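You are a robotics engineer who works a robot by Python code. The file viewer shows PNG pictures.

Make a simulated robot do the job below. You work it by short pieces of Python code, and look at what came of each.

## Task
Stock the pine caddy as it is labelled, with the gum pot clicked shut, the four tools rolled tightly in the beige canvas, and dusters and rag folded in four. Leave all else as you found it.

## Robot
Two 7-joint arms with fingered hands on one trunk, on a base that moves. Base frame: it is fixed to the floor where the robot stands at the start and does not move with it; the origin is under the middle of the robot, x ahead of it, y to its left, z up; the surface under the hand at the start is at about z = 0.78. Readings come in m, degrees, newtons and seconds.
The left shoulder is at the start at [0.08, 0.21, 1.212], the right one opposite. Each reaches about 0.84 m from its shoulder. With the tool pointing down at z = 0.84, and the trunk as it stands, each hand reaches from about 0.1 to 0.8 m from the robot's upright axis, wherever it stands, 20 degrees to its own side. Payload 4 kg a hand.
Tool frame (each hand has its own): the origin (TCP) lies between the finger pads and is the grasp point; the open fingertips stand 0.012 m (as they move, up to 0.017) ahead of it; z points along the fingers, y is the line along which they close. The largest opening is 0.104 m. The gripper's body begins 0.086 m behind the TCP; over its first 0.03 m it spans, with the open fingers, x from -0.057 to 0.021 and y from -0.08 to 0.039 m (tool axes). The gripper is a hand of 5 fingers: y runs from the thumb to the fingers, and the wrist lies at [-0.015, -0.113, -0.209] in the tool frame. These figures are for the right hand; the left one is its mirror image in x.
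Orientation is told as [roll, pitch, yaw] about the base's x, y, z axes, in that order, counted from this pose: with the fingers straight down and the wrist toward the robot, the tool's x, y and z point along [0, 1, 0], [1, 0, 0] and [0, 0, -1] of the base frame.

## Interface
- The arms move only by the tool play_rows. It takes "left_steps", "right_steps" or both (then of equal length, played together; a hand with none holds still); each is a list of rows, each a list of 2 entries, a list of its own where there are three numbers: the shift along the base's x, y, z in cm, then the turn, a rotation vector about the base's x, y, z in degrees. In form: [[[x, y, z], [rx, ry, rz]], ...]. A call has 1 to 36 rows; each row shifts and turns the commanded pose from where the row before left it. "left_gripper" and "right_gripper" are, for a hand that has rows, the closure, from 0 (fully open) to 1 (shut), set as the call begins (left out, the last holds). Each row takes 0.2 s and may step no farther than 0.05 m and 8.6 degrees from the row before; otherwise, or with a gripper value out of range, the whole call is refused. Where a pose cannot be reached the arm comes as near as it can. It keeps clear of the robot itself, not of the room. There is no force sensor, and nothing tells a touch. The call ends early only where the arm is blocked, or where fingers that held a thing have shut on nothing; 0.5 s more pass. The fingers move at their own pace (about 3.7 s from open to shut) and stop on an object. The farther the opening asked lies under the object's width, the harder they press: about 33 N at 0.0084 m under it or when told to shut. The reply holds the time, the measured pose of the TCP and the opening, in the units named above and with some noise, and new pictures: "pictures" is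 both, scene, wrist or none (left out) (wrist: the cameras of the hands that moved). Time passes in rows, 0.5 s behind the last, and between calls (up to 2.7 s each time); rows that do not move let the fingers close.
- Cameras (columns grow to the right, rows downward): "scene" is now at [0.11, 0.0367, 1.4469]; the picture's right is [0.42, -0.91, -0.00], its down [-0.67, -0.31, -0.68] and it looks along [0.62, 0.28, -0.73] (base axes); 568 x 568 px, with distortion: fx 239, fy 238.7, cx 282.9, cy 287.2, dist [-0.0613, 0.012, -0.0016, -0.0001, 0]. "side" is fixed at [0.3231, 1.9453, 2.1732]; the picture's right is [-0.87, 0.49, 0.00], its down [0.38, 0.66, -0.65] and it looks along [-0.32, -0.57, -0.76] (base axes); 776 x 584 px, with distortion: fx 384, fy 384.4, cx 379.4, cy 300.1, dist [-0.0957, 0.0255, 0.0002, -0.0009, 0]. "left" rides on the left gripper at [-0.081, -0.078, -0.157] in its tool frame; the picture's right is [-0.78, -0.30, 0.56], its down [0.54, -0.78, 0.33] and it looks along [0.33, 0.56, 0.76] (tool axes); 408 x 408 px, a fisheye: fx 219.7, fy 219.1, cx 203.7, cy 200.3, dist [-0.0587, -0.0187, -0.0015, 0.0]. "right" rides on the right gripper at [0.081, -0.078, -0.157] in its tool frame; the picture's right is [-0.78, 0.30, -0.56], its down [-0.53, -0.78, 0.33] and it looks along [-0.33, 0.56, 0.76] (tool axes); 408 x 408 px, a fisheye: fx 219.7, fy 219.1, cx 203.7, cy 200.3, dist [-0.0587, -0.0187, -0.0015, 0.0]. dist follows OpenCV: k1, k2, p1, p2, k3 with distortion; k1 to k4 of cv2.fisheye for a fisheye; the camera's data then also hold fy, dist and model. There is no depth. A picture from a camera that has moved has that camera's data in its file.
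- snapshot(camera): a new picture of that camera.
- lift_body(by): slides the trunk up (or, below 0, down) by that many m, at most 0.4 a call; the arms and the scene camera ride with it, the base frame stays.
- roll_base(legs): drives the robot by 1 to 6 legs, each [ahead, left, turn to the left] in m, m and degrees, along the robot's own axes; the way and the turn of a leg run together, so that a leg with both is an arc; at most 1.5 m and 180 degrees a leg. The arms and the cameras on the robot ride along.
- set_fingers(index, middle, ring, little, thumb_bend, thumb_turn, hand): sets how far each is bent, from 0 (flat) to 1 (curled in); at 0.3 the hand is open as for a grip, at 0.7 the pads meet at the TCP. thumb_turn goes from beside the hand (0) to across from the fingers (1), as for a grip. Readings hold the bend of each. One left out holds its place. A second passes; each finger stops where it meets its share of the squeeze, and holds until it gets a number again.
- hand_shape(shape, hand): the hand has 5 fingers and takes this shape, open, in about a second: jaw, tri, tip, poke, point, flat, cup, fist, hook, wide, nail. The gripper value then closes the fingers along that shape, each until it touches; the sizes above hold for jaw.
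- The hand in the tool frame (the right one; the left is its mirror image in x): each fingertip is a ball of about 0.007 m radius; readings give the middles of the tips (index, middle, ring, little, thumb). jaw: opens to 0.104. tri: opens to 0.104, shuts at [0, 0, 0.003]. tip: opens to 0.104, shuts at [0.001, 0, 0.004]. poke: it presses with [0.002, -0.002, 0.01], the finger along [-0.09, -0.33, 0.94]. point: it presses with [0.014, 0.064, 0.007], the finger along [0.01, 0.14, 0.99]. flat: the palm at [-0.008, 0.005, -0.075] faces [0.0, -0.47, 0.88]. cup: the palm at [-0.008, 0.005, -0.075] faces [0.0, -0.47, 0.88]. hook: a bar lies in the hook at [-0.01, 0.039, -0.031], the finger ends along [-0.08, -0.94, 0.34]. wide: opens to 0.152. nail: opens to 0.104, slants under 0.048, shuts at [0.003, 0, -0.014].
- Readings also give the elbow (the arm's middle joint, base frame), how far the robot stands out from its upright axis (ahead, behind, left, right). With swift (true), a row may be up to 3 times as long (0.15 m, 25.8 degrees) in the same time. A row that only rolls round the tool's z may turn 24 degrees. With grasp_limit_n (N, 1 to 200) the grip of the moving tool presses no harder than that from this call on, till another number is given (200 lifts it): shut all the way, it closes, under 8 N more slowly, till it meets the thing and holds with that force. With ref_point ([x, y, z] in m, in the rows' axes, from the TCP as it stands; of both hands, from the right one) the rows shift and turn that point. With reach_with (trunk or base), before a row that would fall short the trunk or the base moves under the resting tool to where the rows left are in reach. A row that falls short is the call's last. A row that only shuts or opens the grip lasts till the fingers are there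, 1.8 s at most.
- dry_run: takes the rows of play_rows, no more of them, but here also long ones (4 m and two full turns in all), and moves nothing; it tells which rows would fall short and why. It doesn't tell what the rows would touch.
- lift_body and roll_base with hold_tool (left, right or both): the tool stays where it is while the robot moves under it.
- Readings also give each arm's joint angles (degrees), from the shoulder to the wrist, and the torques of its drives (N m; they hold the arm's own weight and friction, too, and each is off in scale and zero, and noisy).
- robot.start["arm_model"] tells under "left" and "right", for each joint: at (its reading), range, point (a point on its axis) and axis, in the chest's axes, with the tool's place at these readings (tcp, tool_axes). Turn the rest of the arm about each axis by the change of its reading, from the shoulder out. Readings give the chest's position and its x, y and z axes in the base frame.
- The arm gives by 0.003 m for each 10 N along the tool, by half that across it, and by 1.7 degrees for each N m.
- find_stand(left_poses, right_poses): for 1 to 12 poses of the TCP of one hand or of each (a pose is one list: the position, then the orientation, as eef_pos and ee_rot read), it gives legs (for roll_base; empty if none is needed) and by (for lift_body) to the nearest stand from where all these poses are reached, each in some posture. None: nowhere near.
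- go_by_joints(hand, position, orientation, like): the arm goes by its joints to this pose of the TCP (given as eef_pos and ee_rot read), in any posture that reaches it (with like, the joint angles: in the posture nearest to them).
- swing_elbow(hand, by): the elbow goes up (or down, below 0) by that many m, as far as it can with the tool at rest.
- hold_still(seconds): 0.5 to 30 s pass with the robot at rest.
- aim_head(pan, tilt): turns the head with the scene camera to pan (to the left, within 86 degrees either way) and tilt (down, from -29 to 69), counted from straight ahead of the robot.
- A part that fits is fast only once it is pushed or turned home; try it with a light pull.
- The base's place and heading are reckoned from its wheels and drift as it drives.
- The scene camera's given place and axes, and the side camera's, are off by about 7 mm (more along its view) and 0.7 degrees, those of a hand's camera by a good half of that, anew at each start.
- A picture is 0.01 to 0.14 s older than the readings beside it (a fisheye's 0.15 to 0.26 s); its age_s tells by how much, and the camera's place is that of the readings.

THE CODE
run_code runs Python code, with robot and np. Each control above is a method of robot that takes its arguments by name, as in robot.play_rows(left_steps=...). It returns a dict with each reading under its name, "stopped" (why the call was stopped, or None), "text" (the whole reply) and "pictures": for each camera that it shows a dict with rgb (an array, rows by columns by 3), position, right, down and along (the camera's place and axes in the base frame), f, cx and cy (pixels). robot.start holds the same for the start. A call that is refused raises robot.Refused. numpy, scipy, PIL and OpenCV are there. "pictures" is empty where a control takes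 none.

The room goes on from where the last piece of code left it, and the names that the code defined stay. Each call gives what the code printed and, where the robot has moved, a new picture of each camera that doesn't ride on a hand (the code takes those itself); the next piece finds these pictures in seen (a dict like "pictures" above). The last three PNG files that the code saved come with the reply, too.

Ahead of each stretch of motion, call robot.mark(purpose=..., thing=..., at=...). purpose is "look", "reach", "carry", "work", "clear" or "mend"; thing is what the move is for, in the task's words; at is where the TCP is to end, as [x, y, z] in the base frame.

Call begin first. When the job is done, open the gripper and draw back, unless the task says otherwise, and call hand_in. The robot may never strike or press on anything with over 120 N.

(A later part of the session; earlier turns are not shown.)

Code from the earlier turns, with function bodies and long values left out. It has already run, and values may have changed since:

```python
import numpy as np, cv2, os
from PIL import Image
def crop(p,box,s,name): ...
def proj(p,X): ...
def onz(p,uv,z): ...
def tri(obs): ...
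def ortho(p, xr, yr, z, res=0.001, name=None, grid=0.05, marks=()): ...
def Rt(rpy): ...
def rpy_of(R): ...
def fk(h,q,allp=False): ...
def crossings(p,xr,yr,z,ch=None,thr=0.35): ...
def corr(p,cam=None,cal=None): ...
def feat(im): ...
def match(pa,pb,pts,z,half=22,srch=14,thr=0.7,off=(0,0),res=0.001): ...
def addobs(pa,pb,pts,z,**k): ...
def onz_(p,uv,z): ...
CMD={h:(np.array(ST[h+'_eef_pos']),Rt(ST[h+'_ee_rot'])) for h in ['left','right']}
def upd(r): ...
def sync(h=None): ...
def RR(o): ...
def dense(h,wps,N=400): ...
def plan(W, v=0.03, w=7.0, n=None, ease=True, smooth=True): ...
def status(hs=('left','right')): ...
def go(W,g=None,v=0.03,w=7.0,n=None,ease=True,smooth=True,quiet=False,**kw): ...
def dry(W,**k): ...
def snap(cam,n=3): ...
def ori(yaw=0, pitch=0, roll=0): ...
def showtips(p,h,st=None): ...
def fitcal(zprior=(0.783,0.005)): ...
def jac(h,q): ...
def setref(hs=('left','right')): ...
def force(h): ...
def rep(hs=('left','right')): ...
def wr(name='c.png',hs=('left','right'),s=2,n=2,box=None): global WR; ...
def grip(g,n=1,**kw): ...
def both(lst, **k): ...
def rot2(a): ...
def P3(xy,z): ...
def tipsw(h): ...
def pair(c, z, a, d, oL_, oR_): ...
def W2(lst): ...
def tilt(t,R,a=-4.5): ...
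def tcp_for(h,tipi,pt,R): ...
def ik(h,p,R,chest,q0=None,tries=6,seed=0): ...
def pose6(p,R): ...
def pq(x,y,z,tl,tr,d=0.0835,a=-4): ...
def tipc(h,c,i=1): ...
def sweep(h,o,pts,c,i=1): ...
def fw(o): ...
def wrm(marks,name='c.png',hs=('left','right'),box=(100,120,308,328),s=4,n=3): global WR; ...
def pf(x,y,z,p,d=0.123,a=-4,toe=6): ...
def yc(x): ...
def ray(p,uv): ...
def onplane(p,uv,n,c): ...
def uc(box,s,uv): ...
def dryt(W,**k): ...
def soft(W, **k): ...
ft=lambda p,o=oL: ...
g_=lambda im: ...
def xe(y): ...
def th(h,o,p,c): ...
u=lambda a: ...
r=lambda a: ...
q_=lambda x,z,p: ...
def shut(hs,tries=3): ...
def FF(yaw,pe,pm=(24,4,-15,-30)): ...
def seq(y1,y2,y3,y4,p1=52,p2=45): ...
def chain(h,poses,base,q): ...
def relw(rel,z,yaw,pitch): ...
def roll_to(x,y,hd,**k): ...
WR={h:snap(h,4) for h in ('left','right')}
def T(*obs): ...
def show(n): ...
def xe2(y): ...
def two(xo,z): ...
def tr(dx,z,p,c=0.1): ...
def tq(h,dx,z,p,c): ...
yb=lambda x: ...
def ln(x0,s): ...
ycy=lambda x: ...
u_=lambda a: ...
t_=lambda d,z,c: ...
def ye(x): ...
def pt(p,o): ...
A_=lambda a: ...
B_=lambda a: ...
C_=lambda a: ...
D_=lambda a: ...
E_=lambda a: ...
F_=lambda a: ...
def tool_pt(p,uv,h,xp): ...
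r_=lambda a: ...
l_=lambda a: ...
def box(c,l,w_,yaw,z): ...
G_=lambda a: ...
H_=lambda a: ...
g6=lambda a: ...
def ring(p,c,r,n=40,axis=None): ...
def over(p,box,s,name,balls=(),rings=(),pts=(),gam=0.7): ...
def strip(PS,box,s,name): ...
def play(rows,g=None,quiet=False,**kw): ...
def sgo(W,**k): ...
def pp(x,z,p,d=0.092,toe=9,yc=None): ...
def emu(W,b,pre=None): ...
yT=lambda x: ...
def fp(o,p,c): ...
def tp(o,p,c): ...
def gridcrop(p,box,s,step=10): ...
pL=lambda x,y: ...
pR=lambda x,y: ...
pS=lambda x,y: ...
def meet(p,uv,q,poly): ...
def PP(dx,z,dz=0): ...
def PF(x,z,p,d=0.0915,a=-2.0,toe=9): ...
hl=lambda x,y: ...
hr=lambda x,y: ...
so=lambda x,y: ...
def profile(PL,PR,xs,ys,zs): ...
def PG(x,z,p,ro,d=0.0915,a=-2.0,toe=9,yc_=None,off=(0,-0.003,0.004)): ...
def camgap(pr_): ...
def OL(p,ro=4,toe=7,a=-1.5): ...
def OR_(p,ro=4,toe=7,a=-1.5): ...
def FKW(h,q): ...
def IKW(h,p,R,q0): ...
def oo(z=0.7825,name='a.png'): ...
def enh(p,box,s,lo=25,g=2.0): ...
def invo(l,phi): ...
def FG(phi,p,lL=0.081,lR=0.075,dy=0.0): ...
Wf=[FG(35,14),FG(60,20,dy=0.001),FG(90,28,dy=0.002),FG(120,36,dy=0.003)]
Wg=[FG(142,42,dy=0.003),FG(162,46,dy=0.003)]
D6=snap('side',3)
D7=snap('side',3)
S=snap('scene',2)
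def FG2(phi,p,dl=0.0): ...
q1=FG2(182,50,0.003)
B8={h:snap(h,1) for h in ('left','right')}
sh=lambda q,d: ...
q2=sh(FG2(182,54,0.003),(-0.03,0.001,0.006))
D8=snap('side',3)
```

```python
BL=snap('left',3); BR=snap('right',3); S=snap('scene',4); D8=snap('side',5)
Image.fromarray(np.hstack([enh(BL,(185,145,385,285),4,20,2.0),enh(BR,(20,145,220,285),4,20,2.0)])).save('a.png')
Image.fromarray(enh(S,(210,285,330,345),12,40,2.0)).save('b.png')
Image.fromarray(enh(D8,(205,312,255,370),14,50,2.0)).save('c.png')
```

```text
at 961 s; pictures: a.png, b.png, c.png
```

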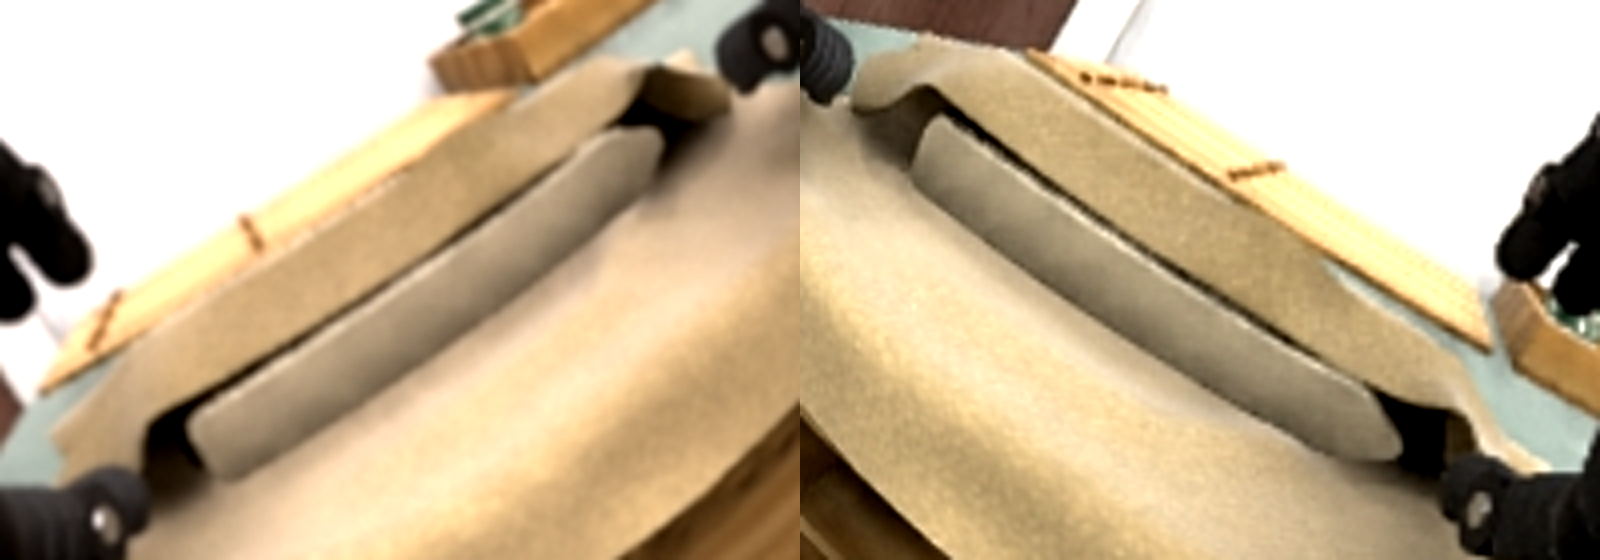

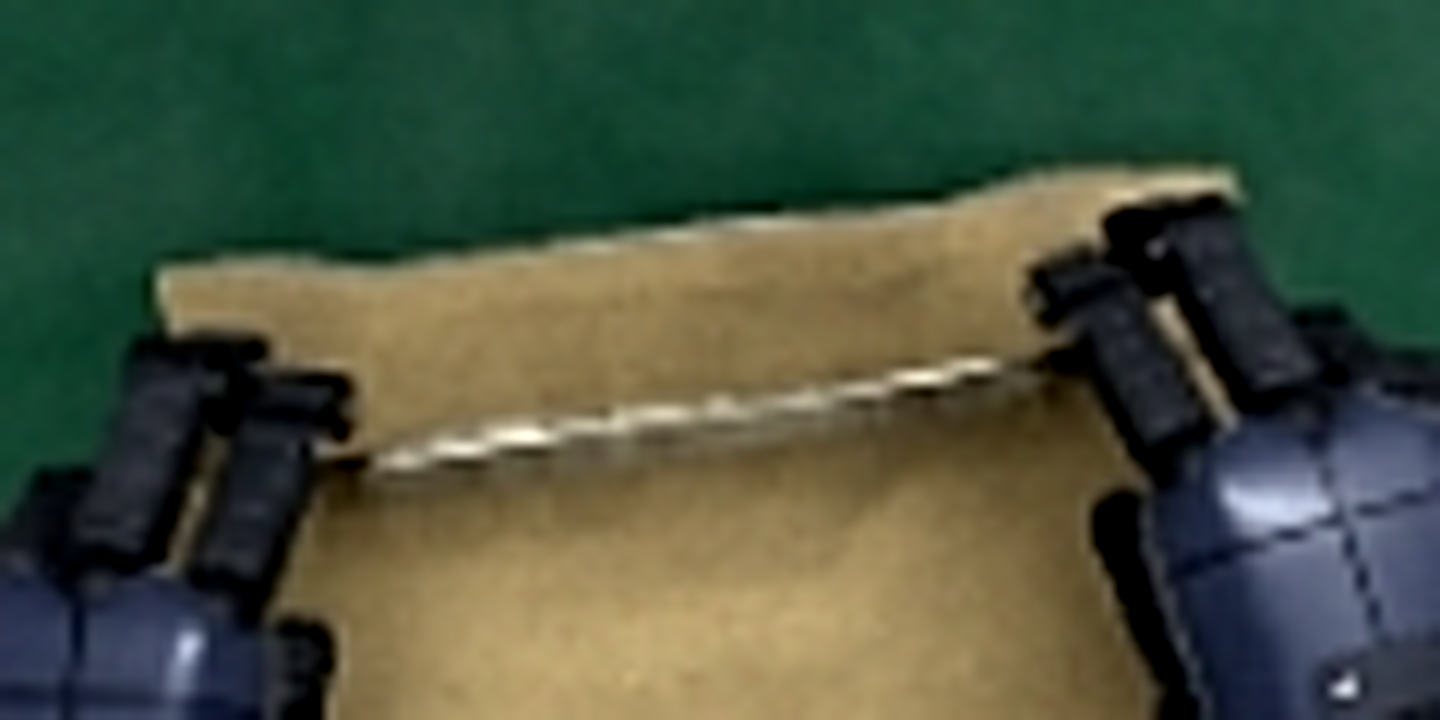

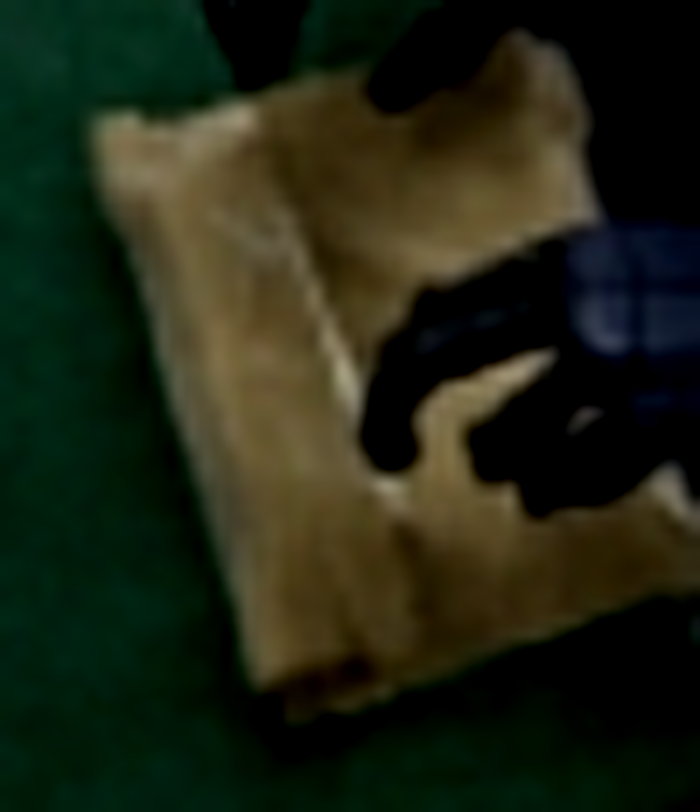

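```python
aL=lambda x,y:(185+x/4-0.5,145+y/4-0.5); aR=lambda x,y:(20+(x-800)/4-0.5,145+y/4-0.5)
cL=np.array([aL(*q) for q in [(140,470),(145,432),(160,410),(190,397),(230,375),(320,318),(420,255),(510,190),(590,130),(630,95),(650,68),(690,80),(725,105)]])
cR=np.array([aR(*q) for q in [(853,100),(880,107),(905,95),(925,84),(950,100),(990,135),(1080,198),(1180,265),(1290,335),(1370,385),(1400,402),(1440,406),(1462,415),(1475,450)]])
def meet2(p,uv,q,poly):
    d=ray(p,uv)[0]; t=np.linspace(0.12,0.28,800); X=np.array(p['position'])+np.outer(t,d); w=proj(q,X)
    dp=np.concatenate([np.linspace(poly[i],poly[i+1],30) for i in range(len(poly)-1)])
    e=np.linalg.norm(w[:,None]-dp[None],axis=2).min(1); return X,e
print('apex L',tri([(BL,aL(172,402)),(BR,aR(925,84))]))
print('apex R',tri([(BL,aL(650,68)),(BR,aR(1452,408))]))
print('folder top L',tri([(BL,aL(195,412)),(BR,aR(940,116))]))
for uv in cL[:5]:
    d=ray(BL,uv)[0]; p0=np.array(BL['position']); print('L',[np.round(p0+d*(x-p0[0])/d[0],4) for x in (0.428,)])
for uv in cR[-5:]:
    d=ray(BR,uv)[0]; p0=np.array(BR['position']); print('R',[np.round(p0+d*(x-p0[0])/d[0],4) for x in (0.432,)])
ortho(S,(0.38,0.52),(0.62,0.94),0.808,0.00025,'a.png',grid=0.02)
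```

```text
apex L (array([0.3957, 0.8524, 0.8133]), [array([0.8, 1.1]), array([ 0.6, -1.1])])
apex R (array([0.4186, 0.6982, 0.8109]), [array([0.3, 0.4]), array([ 0.2, -0.5])])
folder top L (array([0.4096, 0.8512, 0.8049]), [array([0.6, 0.9]), array([ 0.5, -0.9])])
L [array([0.428 , 0.8742, 0.7944])]
L [array([0.428 , 0.8675, 0.8029])]
L [array([0.428 , 0.8611, 0.8061])]
L [array([0.428 , 0.8527, 0.805 ])]
L [array([0.428 , 0.841 , 0.8046])]
R [array([0.432 , 0.717 , 0.8013])]
R [array([0.432 , 0.7078, 0.8013])]
R [array([0.432 , 0.6981, 0.8058])]
R [array([0.432 , 0.6918, 0.8066])]
R [array([0.432 , 0.6835, 0.7997])]
at 961 s; pictures: a.png
```

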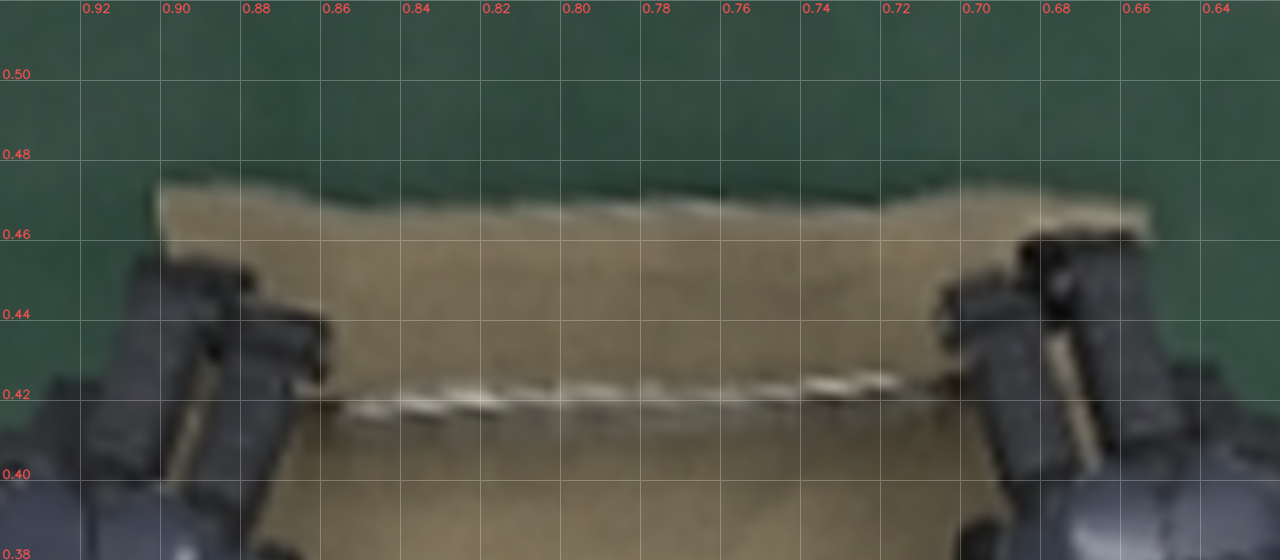

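```python
def TH(xl,xr,z,p,c,yl=0.8685,yr=0.6912):
    return (tp(OL(p),(xl,yl,z),c),tp(OR_(p),(xr,yr,z),c))
setref()
robot.mark(purpose='mend',thing='beige canvas',at=[0.445,0.868,0.815])
Wt=[TH(0.398,0.401,0.795,51,0.6),TH(0.414,0.417,0.7932,50,0.6),TH(0.430,0.433,0.7935,50,0.6)]
sgo(W2(Wt),v=0.01,quiet=True)
rep()
for h in ('left','right'): print(np.round(tipsw(h)[[0,1,4]],4))
wr('b.png',n=2)
Image.fromarray(np.hstack([enh(WR['left'],(185,125,385,285),4,10,1.6),enh(WR['right'],(20,125,220,285),4,10,1.6)])).save('a.png')
```

```text
l cmd z 0.8171 err [ 0.6  0.1 -0. ] F [-8.4  1.6  1.5] gap 0.0421 tipz [  4.4   4.1 -56.2 -61.8   3.5] tipy [ 28.1  27.5  -6.7  -7.3 -28.8]
r cmd z 0.8171 err [ 0.6  0.5 -0.2] F [-3.3 -0.7  0.3] gap 0.0421 tipz [  4.    3.9 -56.4 -62.2   3.6] tipy [ 28.1  27.8  -7.3  -9.  -28.8]
[[0.4657 0.8543 0.8362]
 [0.4687 0.8721 0.8352]
 [0.4308 0.8687 0.7928]]
[[0.469  0.7045 0.8362]
 [0.4716 0.6861 0.8352]
 [0.4338 0.6907 0.7925]]
at 963 s; pictures: scene, side, b.png, a.png
```

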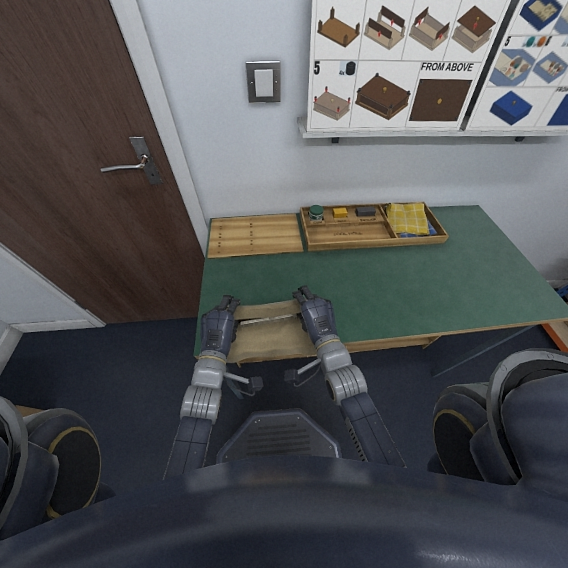

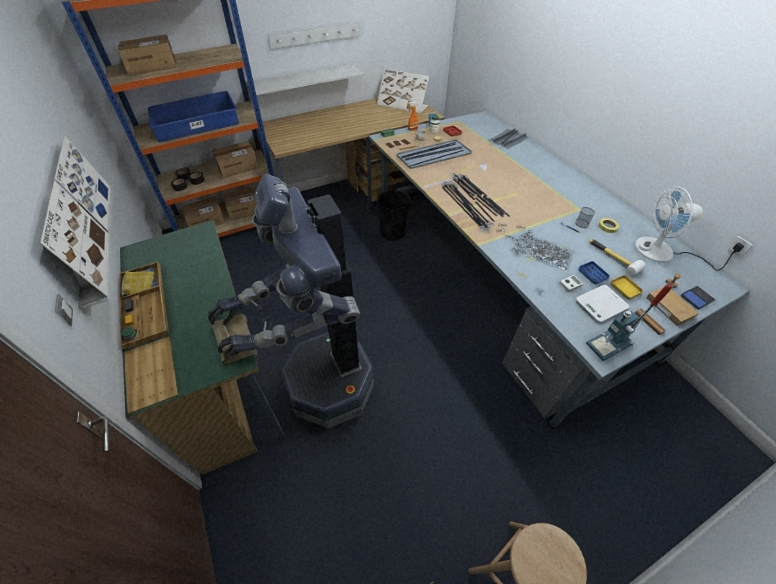

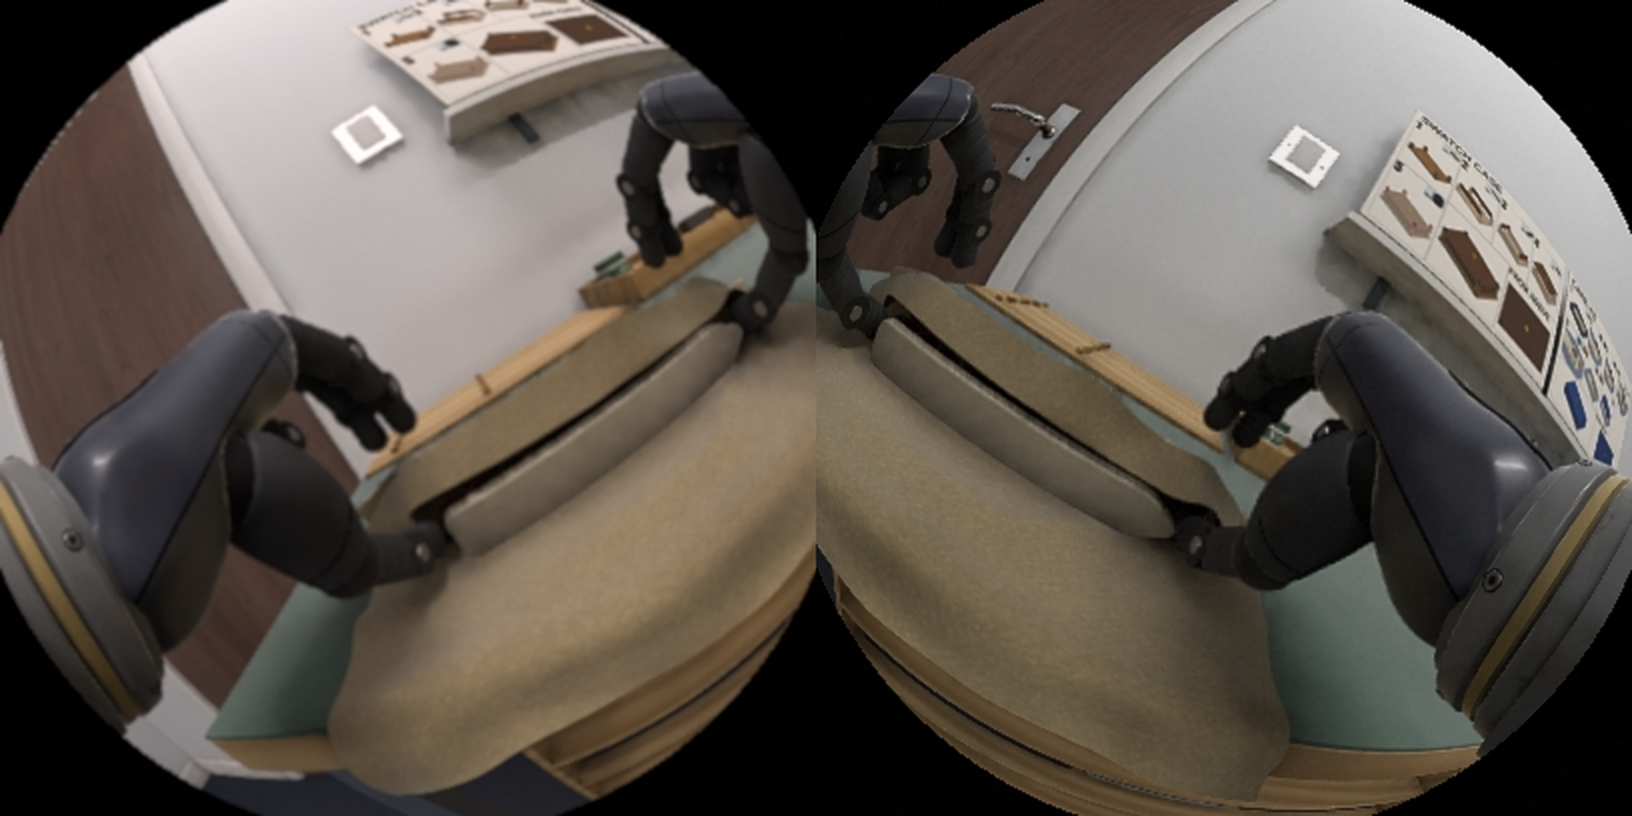

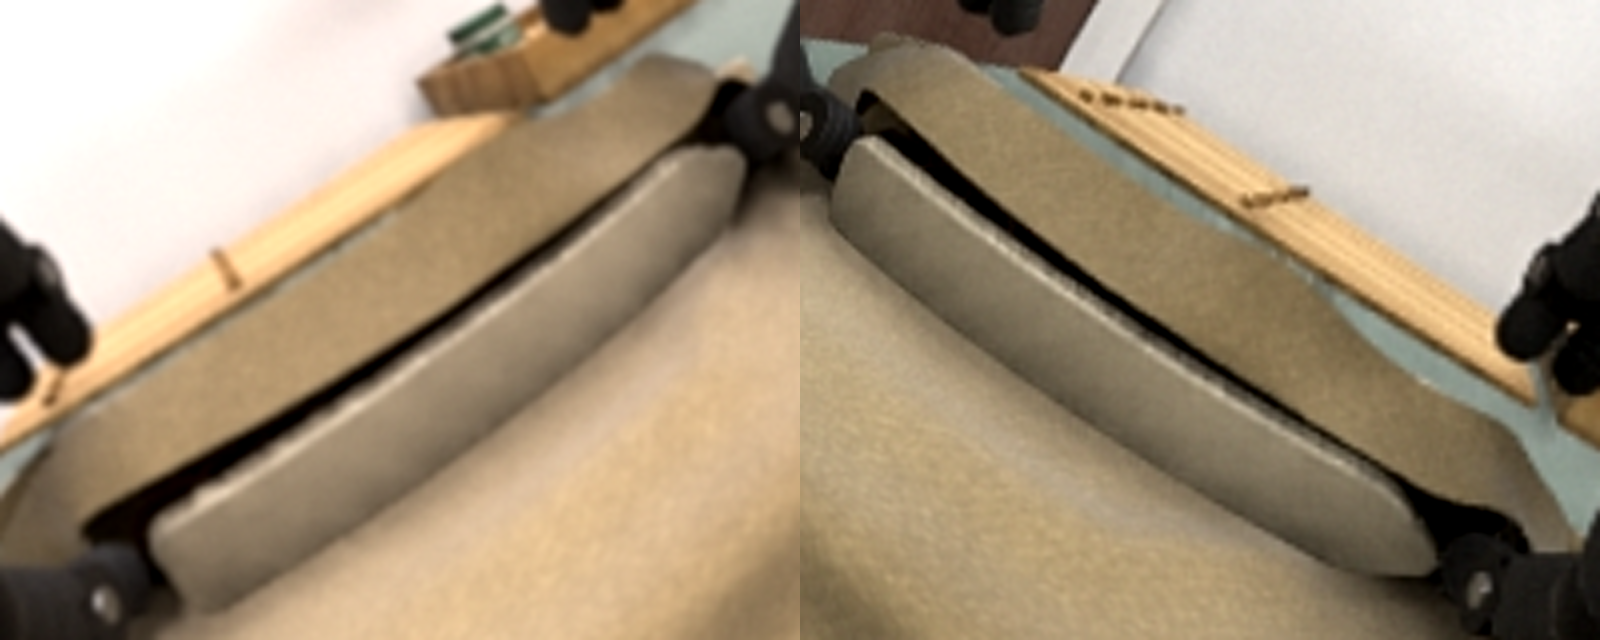

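```python
l0,r0_=CMD['left'],CMD['right']
def SH(dx,dy,dz): return ((l0[0]+np.array([dx,dy,dz]),l0[1]),(r0_[0]+np.array([dx,-dy,dz]),r0_[1]))
sgo(W2([SH(0.003,0.005,0.006),SH(0.004,0.0095,0.010)]),v=0.005,quiet=True)
B9={h:snap(h,1) for h in ('left','right')}
soft(W2([SH(-0.0075,0.0095,0.006)]),g={'left':1.0,'right':1.0},n=7,ease=False,quiet=True)
rep()
for h in ('left','right'): print(np.round(tipsw(h)[[0,1,4]],4))
wr('b.png',n=1)
Image.fromarray(np.hstack([enh(B9['left'],(185,125,385,285),4,10,1.6),enh(B9['right'],(20,125,220,285),4,10,1.6)])).save('a.png')
```

```text
l cmd z 0.8231 err [ 0.1  0.3 -0.4] F [-6.2  0.4  0.9] gap 0.0004 tipz [  4.    3.9 -56.2 -61.8   3. ] tipy [  4.2   4.4  -6.7  -7.3 -11.1]
r cmd z 0.8231 err [ 0.1  0.4 -0.3] F [-5.6 -1.7  1.1] gap 0.0 tipz [  4.    3.1 -56.4 -62.2   2.8] tipy [  2.    6.1  -7.3  -9.  -11.5]
[[0.4422 0.866  0.8238]
 [0.4458 0.8835 0.8232]
 [0.4335 0.8764 0.8123]]
[[0.4442 0.6936 0.8222]
 [0.449  0.6751 0.8251]
 [0.4362 0.6828 0.8122]]
at 967 s; pictures: scene, side, b.png, a.png
```

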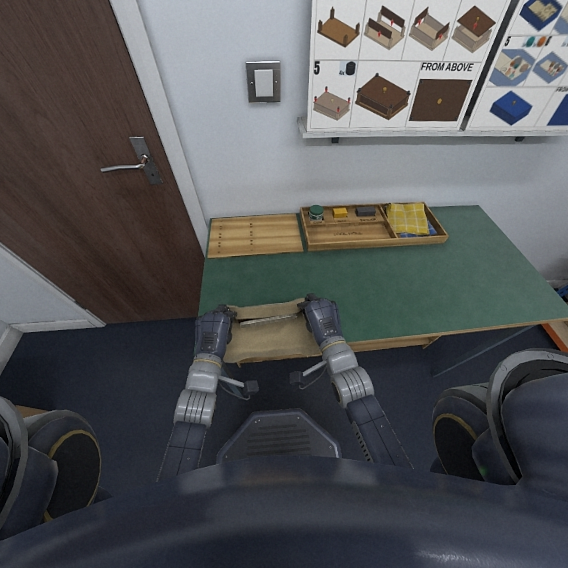

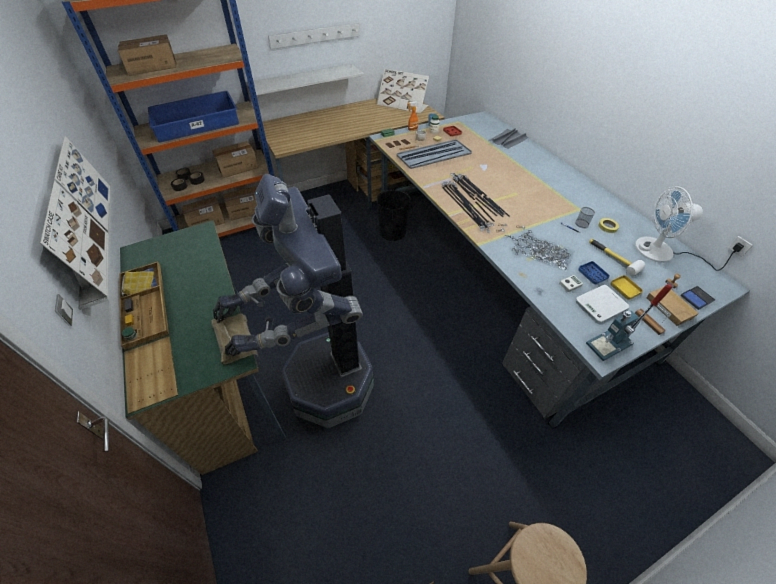

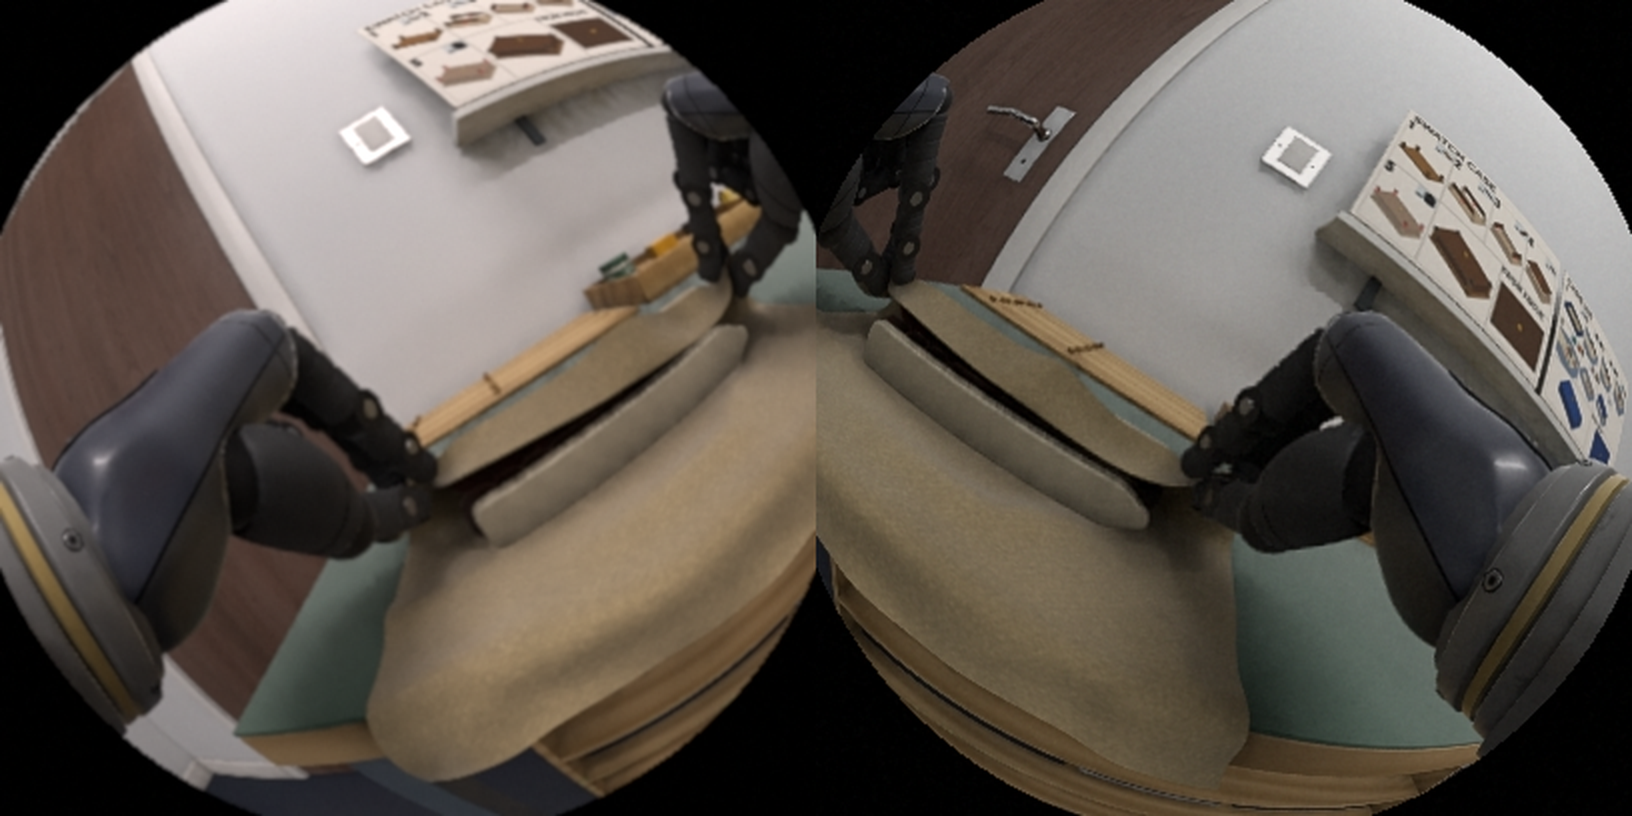

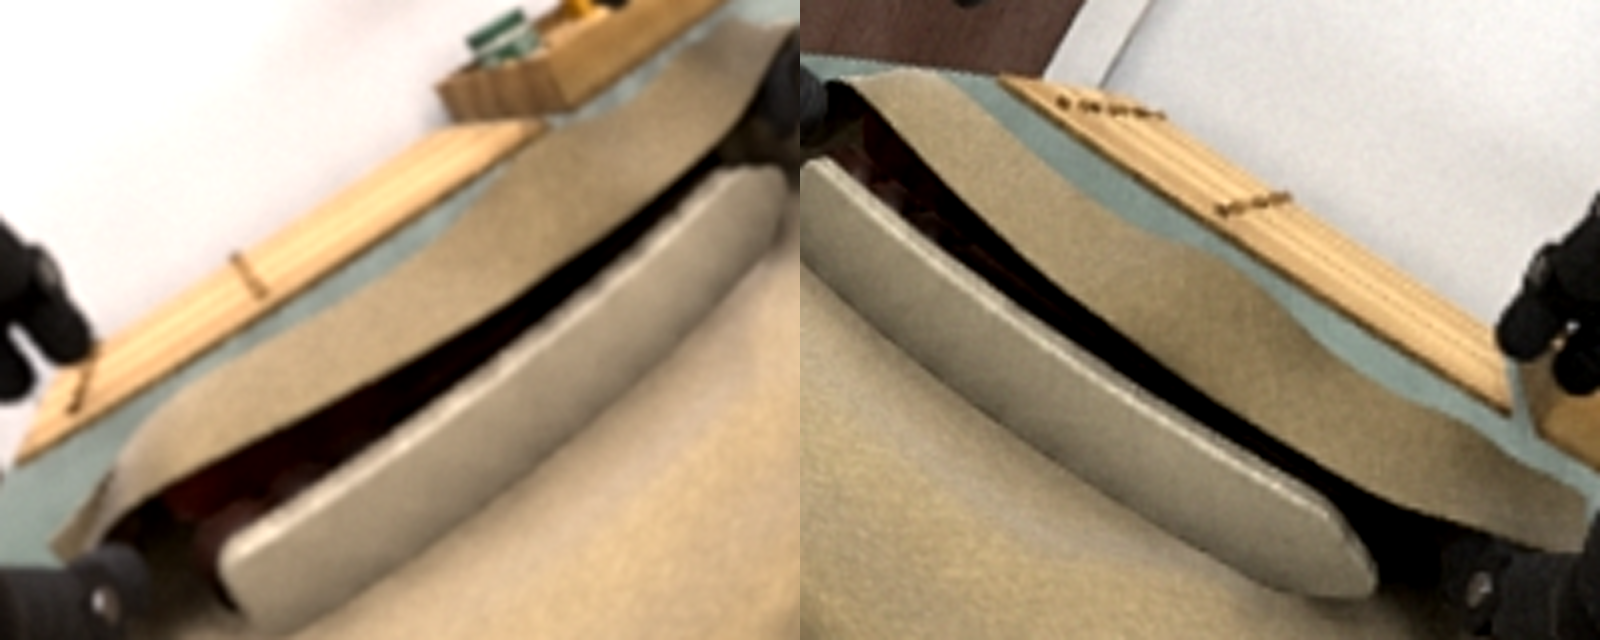

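```python
offH=np.array([0,-0.003,0.004])
def FH(a,b_,p,dy=0.0):
    Rl=OL(p); R2=OR_(p)
    return ((np.array([a[0],0.8755+dy,a[1]])-Rl@offH,Rl),(np.array([b_[0],0.6835+dy,b_[1]])-R2@offH,R2))
def FHi(phi,p,lL=0.079,lR=0.074,dy=0.0): return FH(invo(lL,phi),invo(lR,phi),p,dy)
Wk=[FH((0.438,0.832),(0.441,0.831),46),FHi(120,36),FHi(90,26,dy=-0.001),FHi(60,14,dy=-0.002),FH((0.545,0.818),(0.539,0.818),3,-0.003)]
Wl=[FH((0.549,0.806),(0.543,0.806),1,-0.003),FH((0.538,0.7935),(0.532,0.7935),1,-0.003)]
print(dryt(W2(Wk+Wl)))
robot.mark(purpose='mend',thing='beige canvas',at=[0.541,0.8725,0.797])
sgo(W2(Wk),v=0.014,w=6,quiet=True)
rep()
wr('b.png',n=1); oo()
over(snap('side',3),(175,300,265,385),9,'c.png')
```

```text
every row is in reach
l cmd z 0.8221 err [ 0.4 -0.1 -0.1] F [  1.9  -3.4 -11.7] gap 0.0 tipz [  3.4   5.2 -64.5 -70.6   2.9] tipy [ 0.2  2.3 -4.6 -5.1 -9.3]
r cmd z 0.8221 err [ 0.9  0.5 -0.5] F [ 0.4  3.  -9.6] gap 0.0 tipz [  4.6   2.5 -65.4 -71.4   4.6] tipy [ 0.9  1.1 -4.7 -6.1 -9.4]
at 971 s; pictures: scene, side, b.png, a.png, c.png
```

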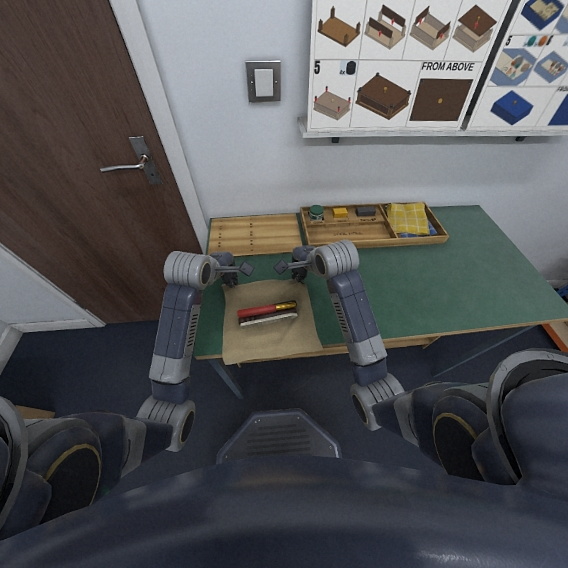

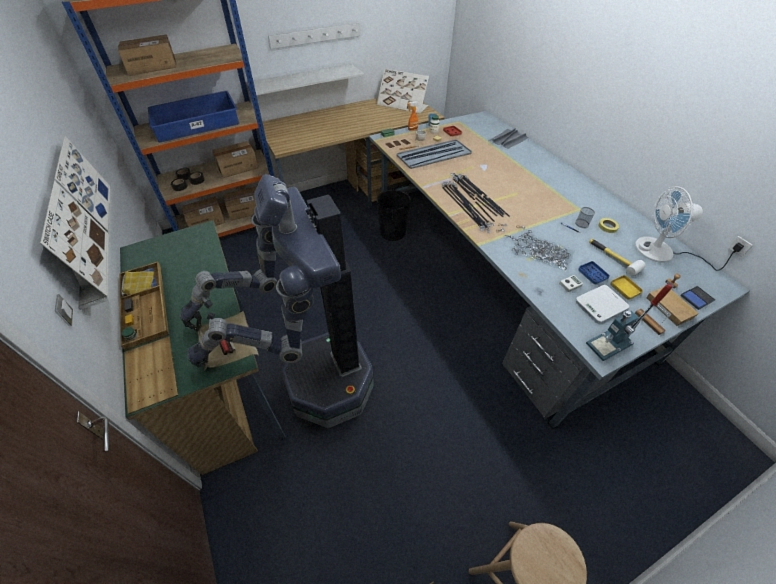

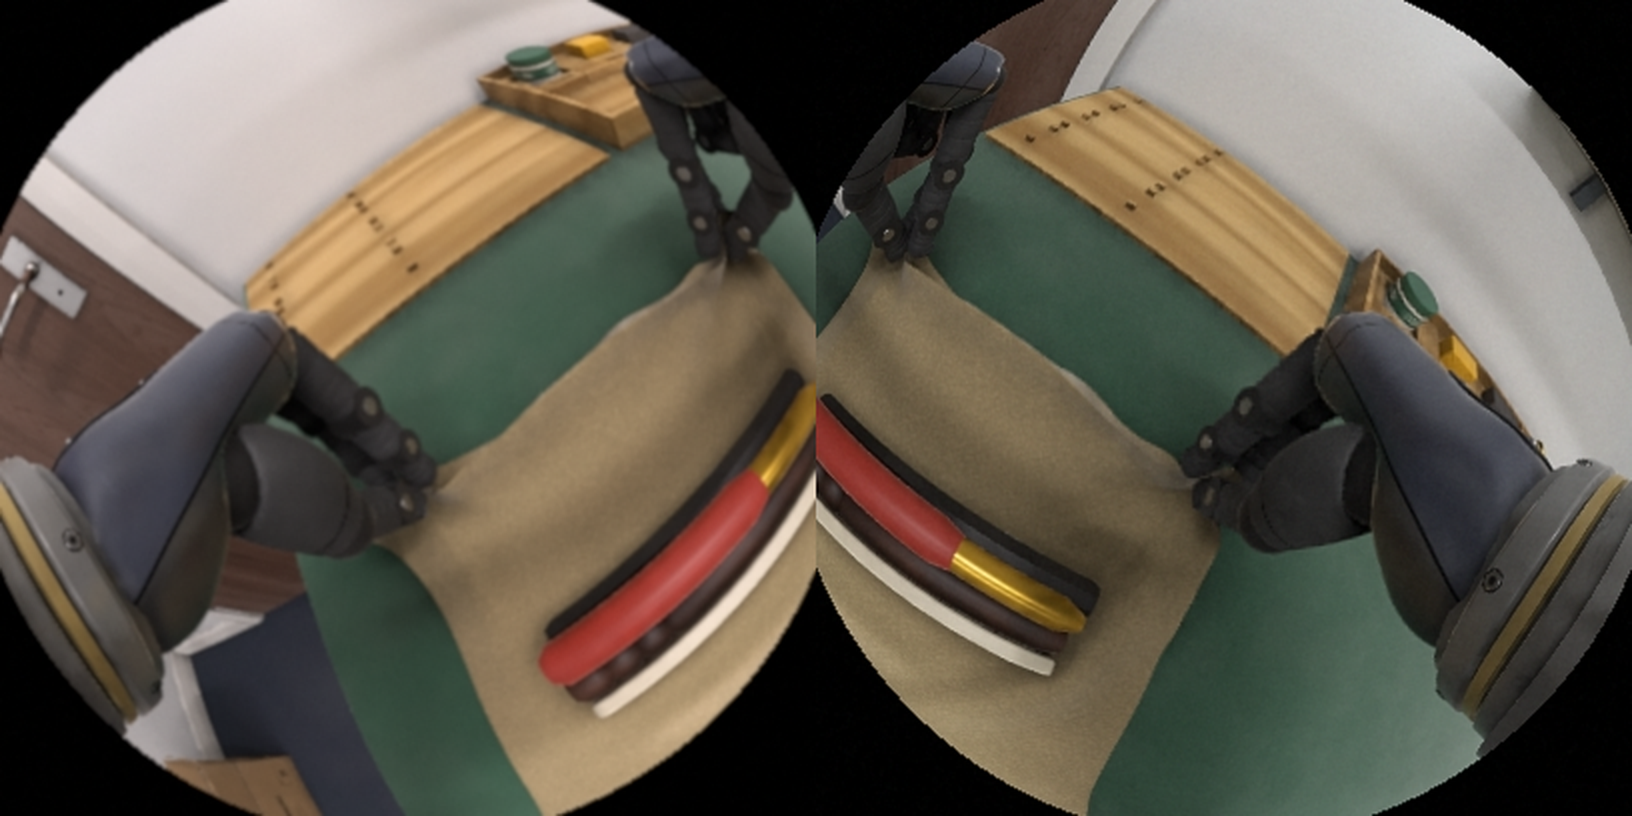

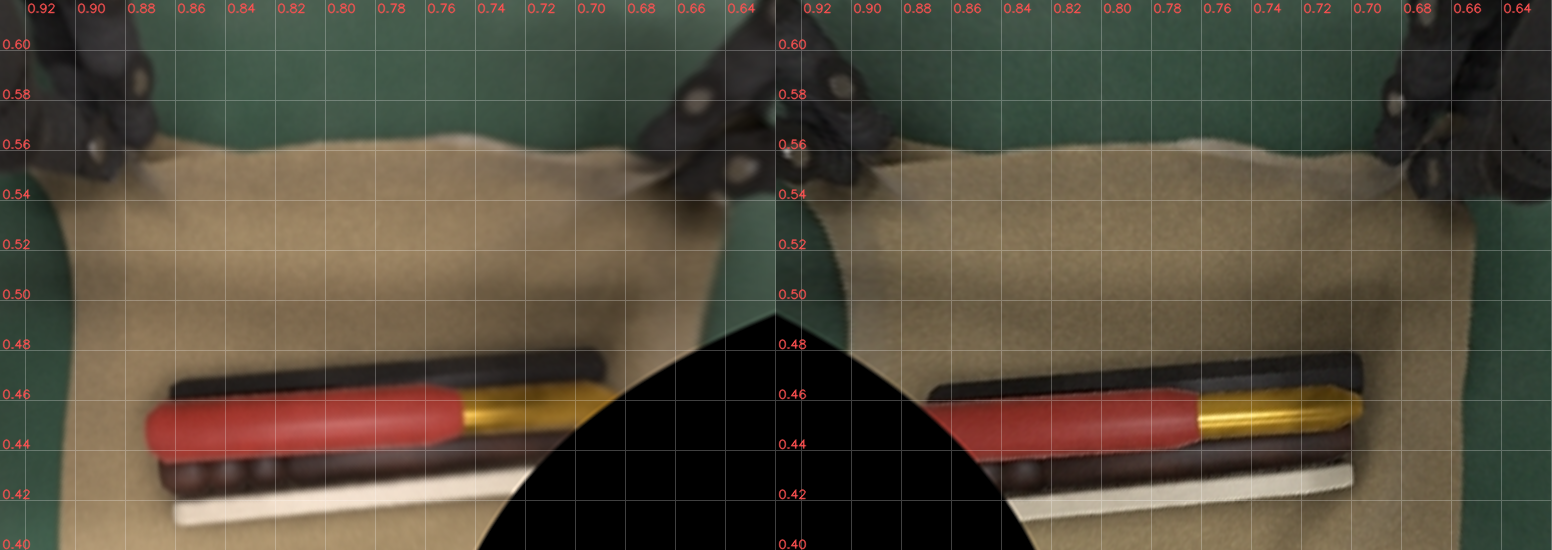

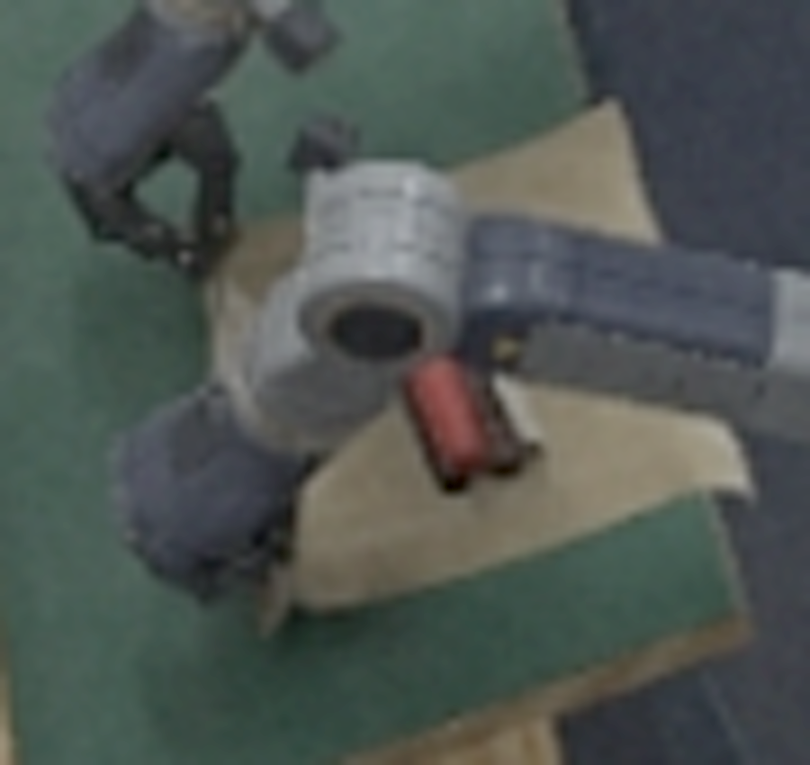

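```python
Wl=[FH((0.549,0.807),(0.542,0.807),1,-0.003),FH((0.537,0.7925),(0.531,0.7925),1,-0.003)]
sgo(W2(Wl),v=0.007,quiet=True)
setref()
wr('b.png',n=1); oo(name='c.png')
rep()
```

```text
l cmd z 0.7965 err [-0.  -0.2 -0.5] F [-0. -0. -0.] gap 0.0 tipz [  3.4   5.2 -64.5 -70.6   2.9] tipy [ 0.2  2.3 -4.6 -5.1 -9.3]
r cmd z 0.7965 err [-0.1  1.  -0.7] F [-0. -0. -0.] gap 0.0 tipz [  4.6   2.5 -65.4 -71.4   3.1] tipy [ 0.9  1.1 -4.7 -6.1 -8.8]
at 973 s; pictures: scene, side, b.png, c.png
```

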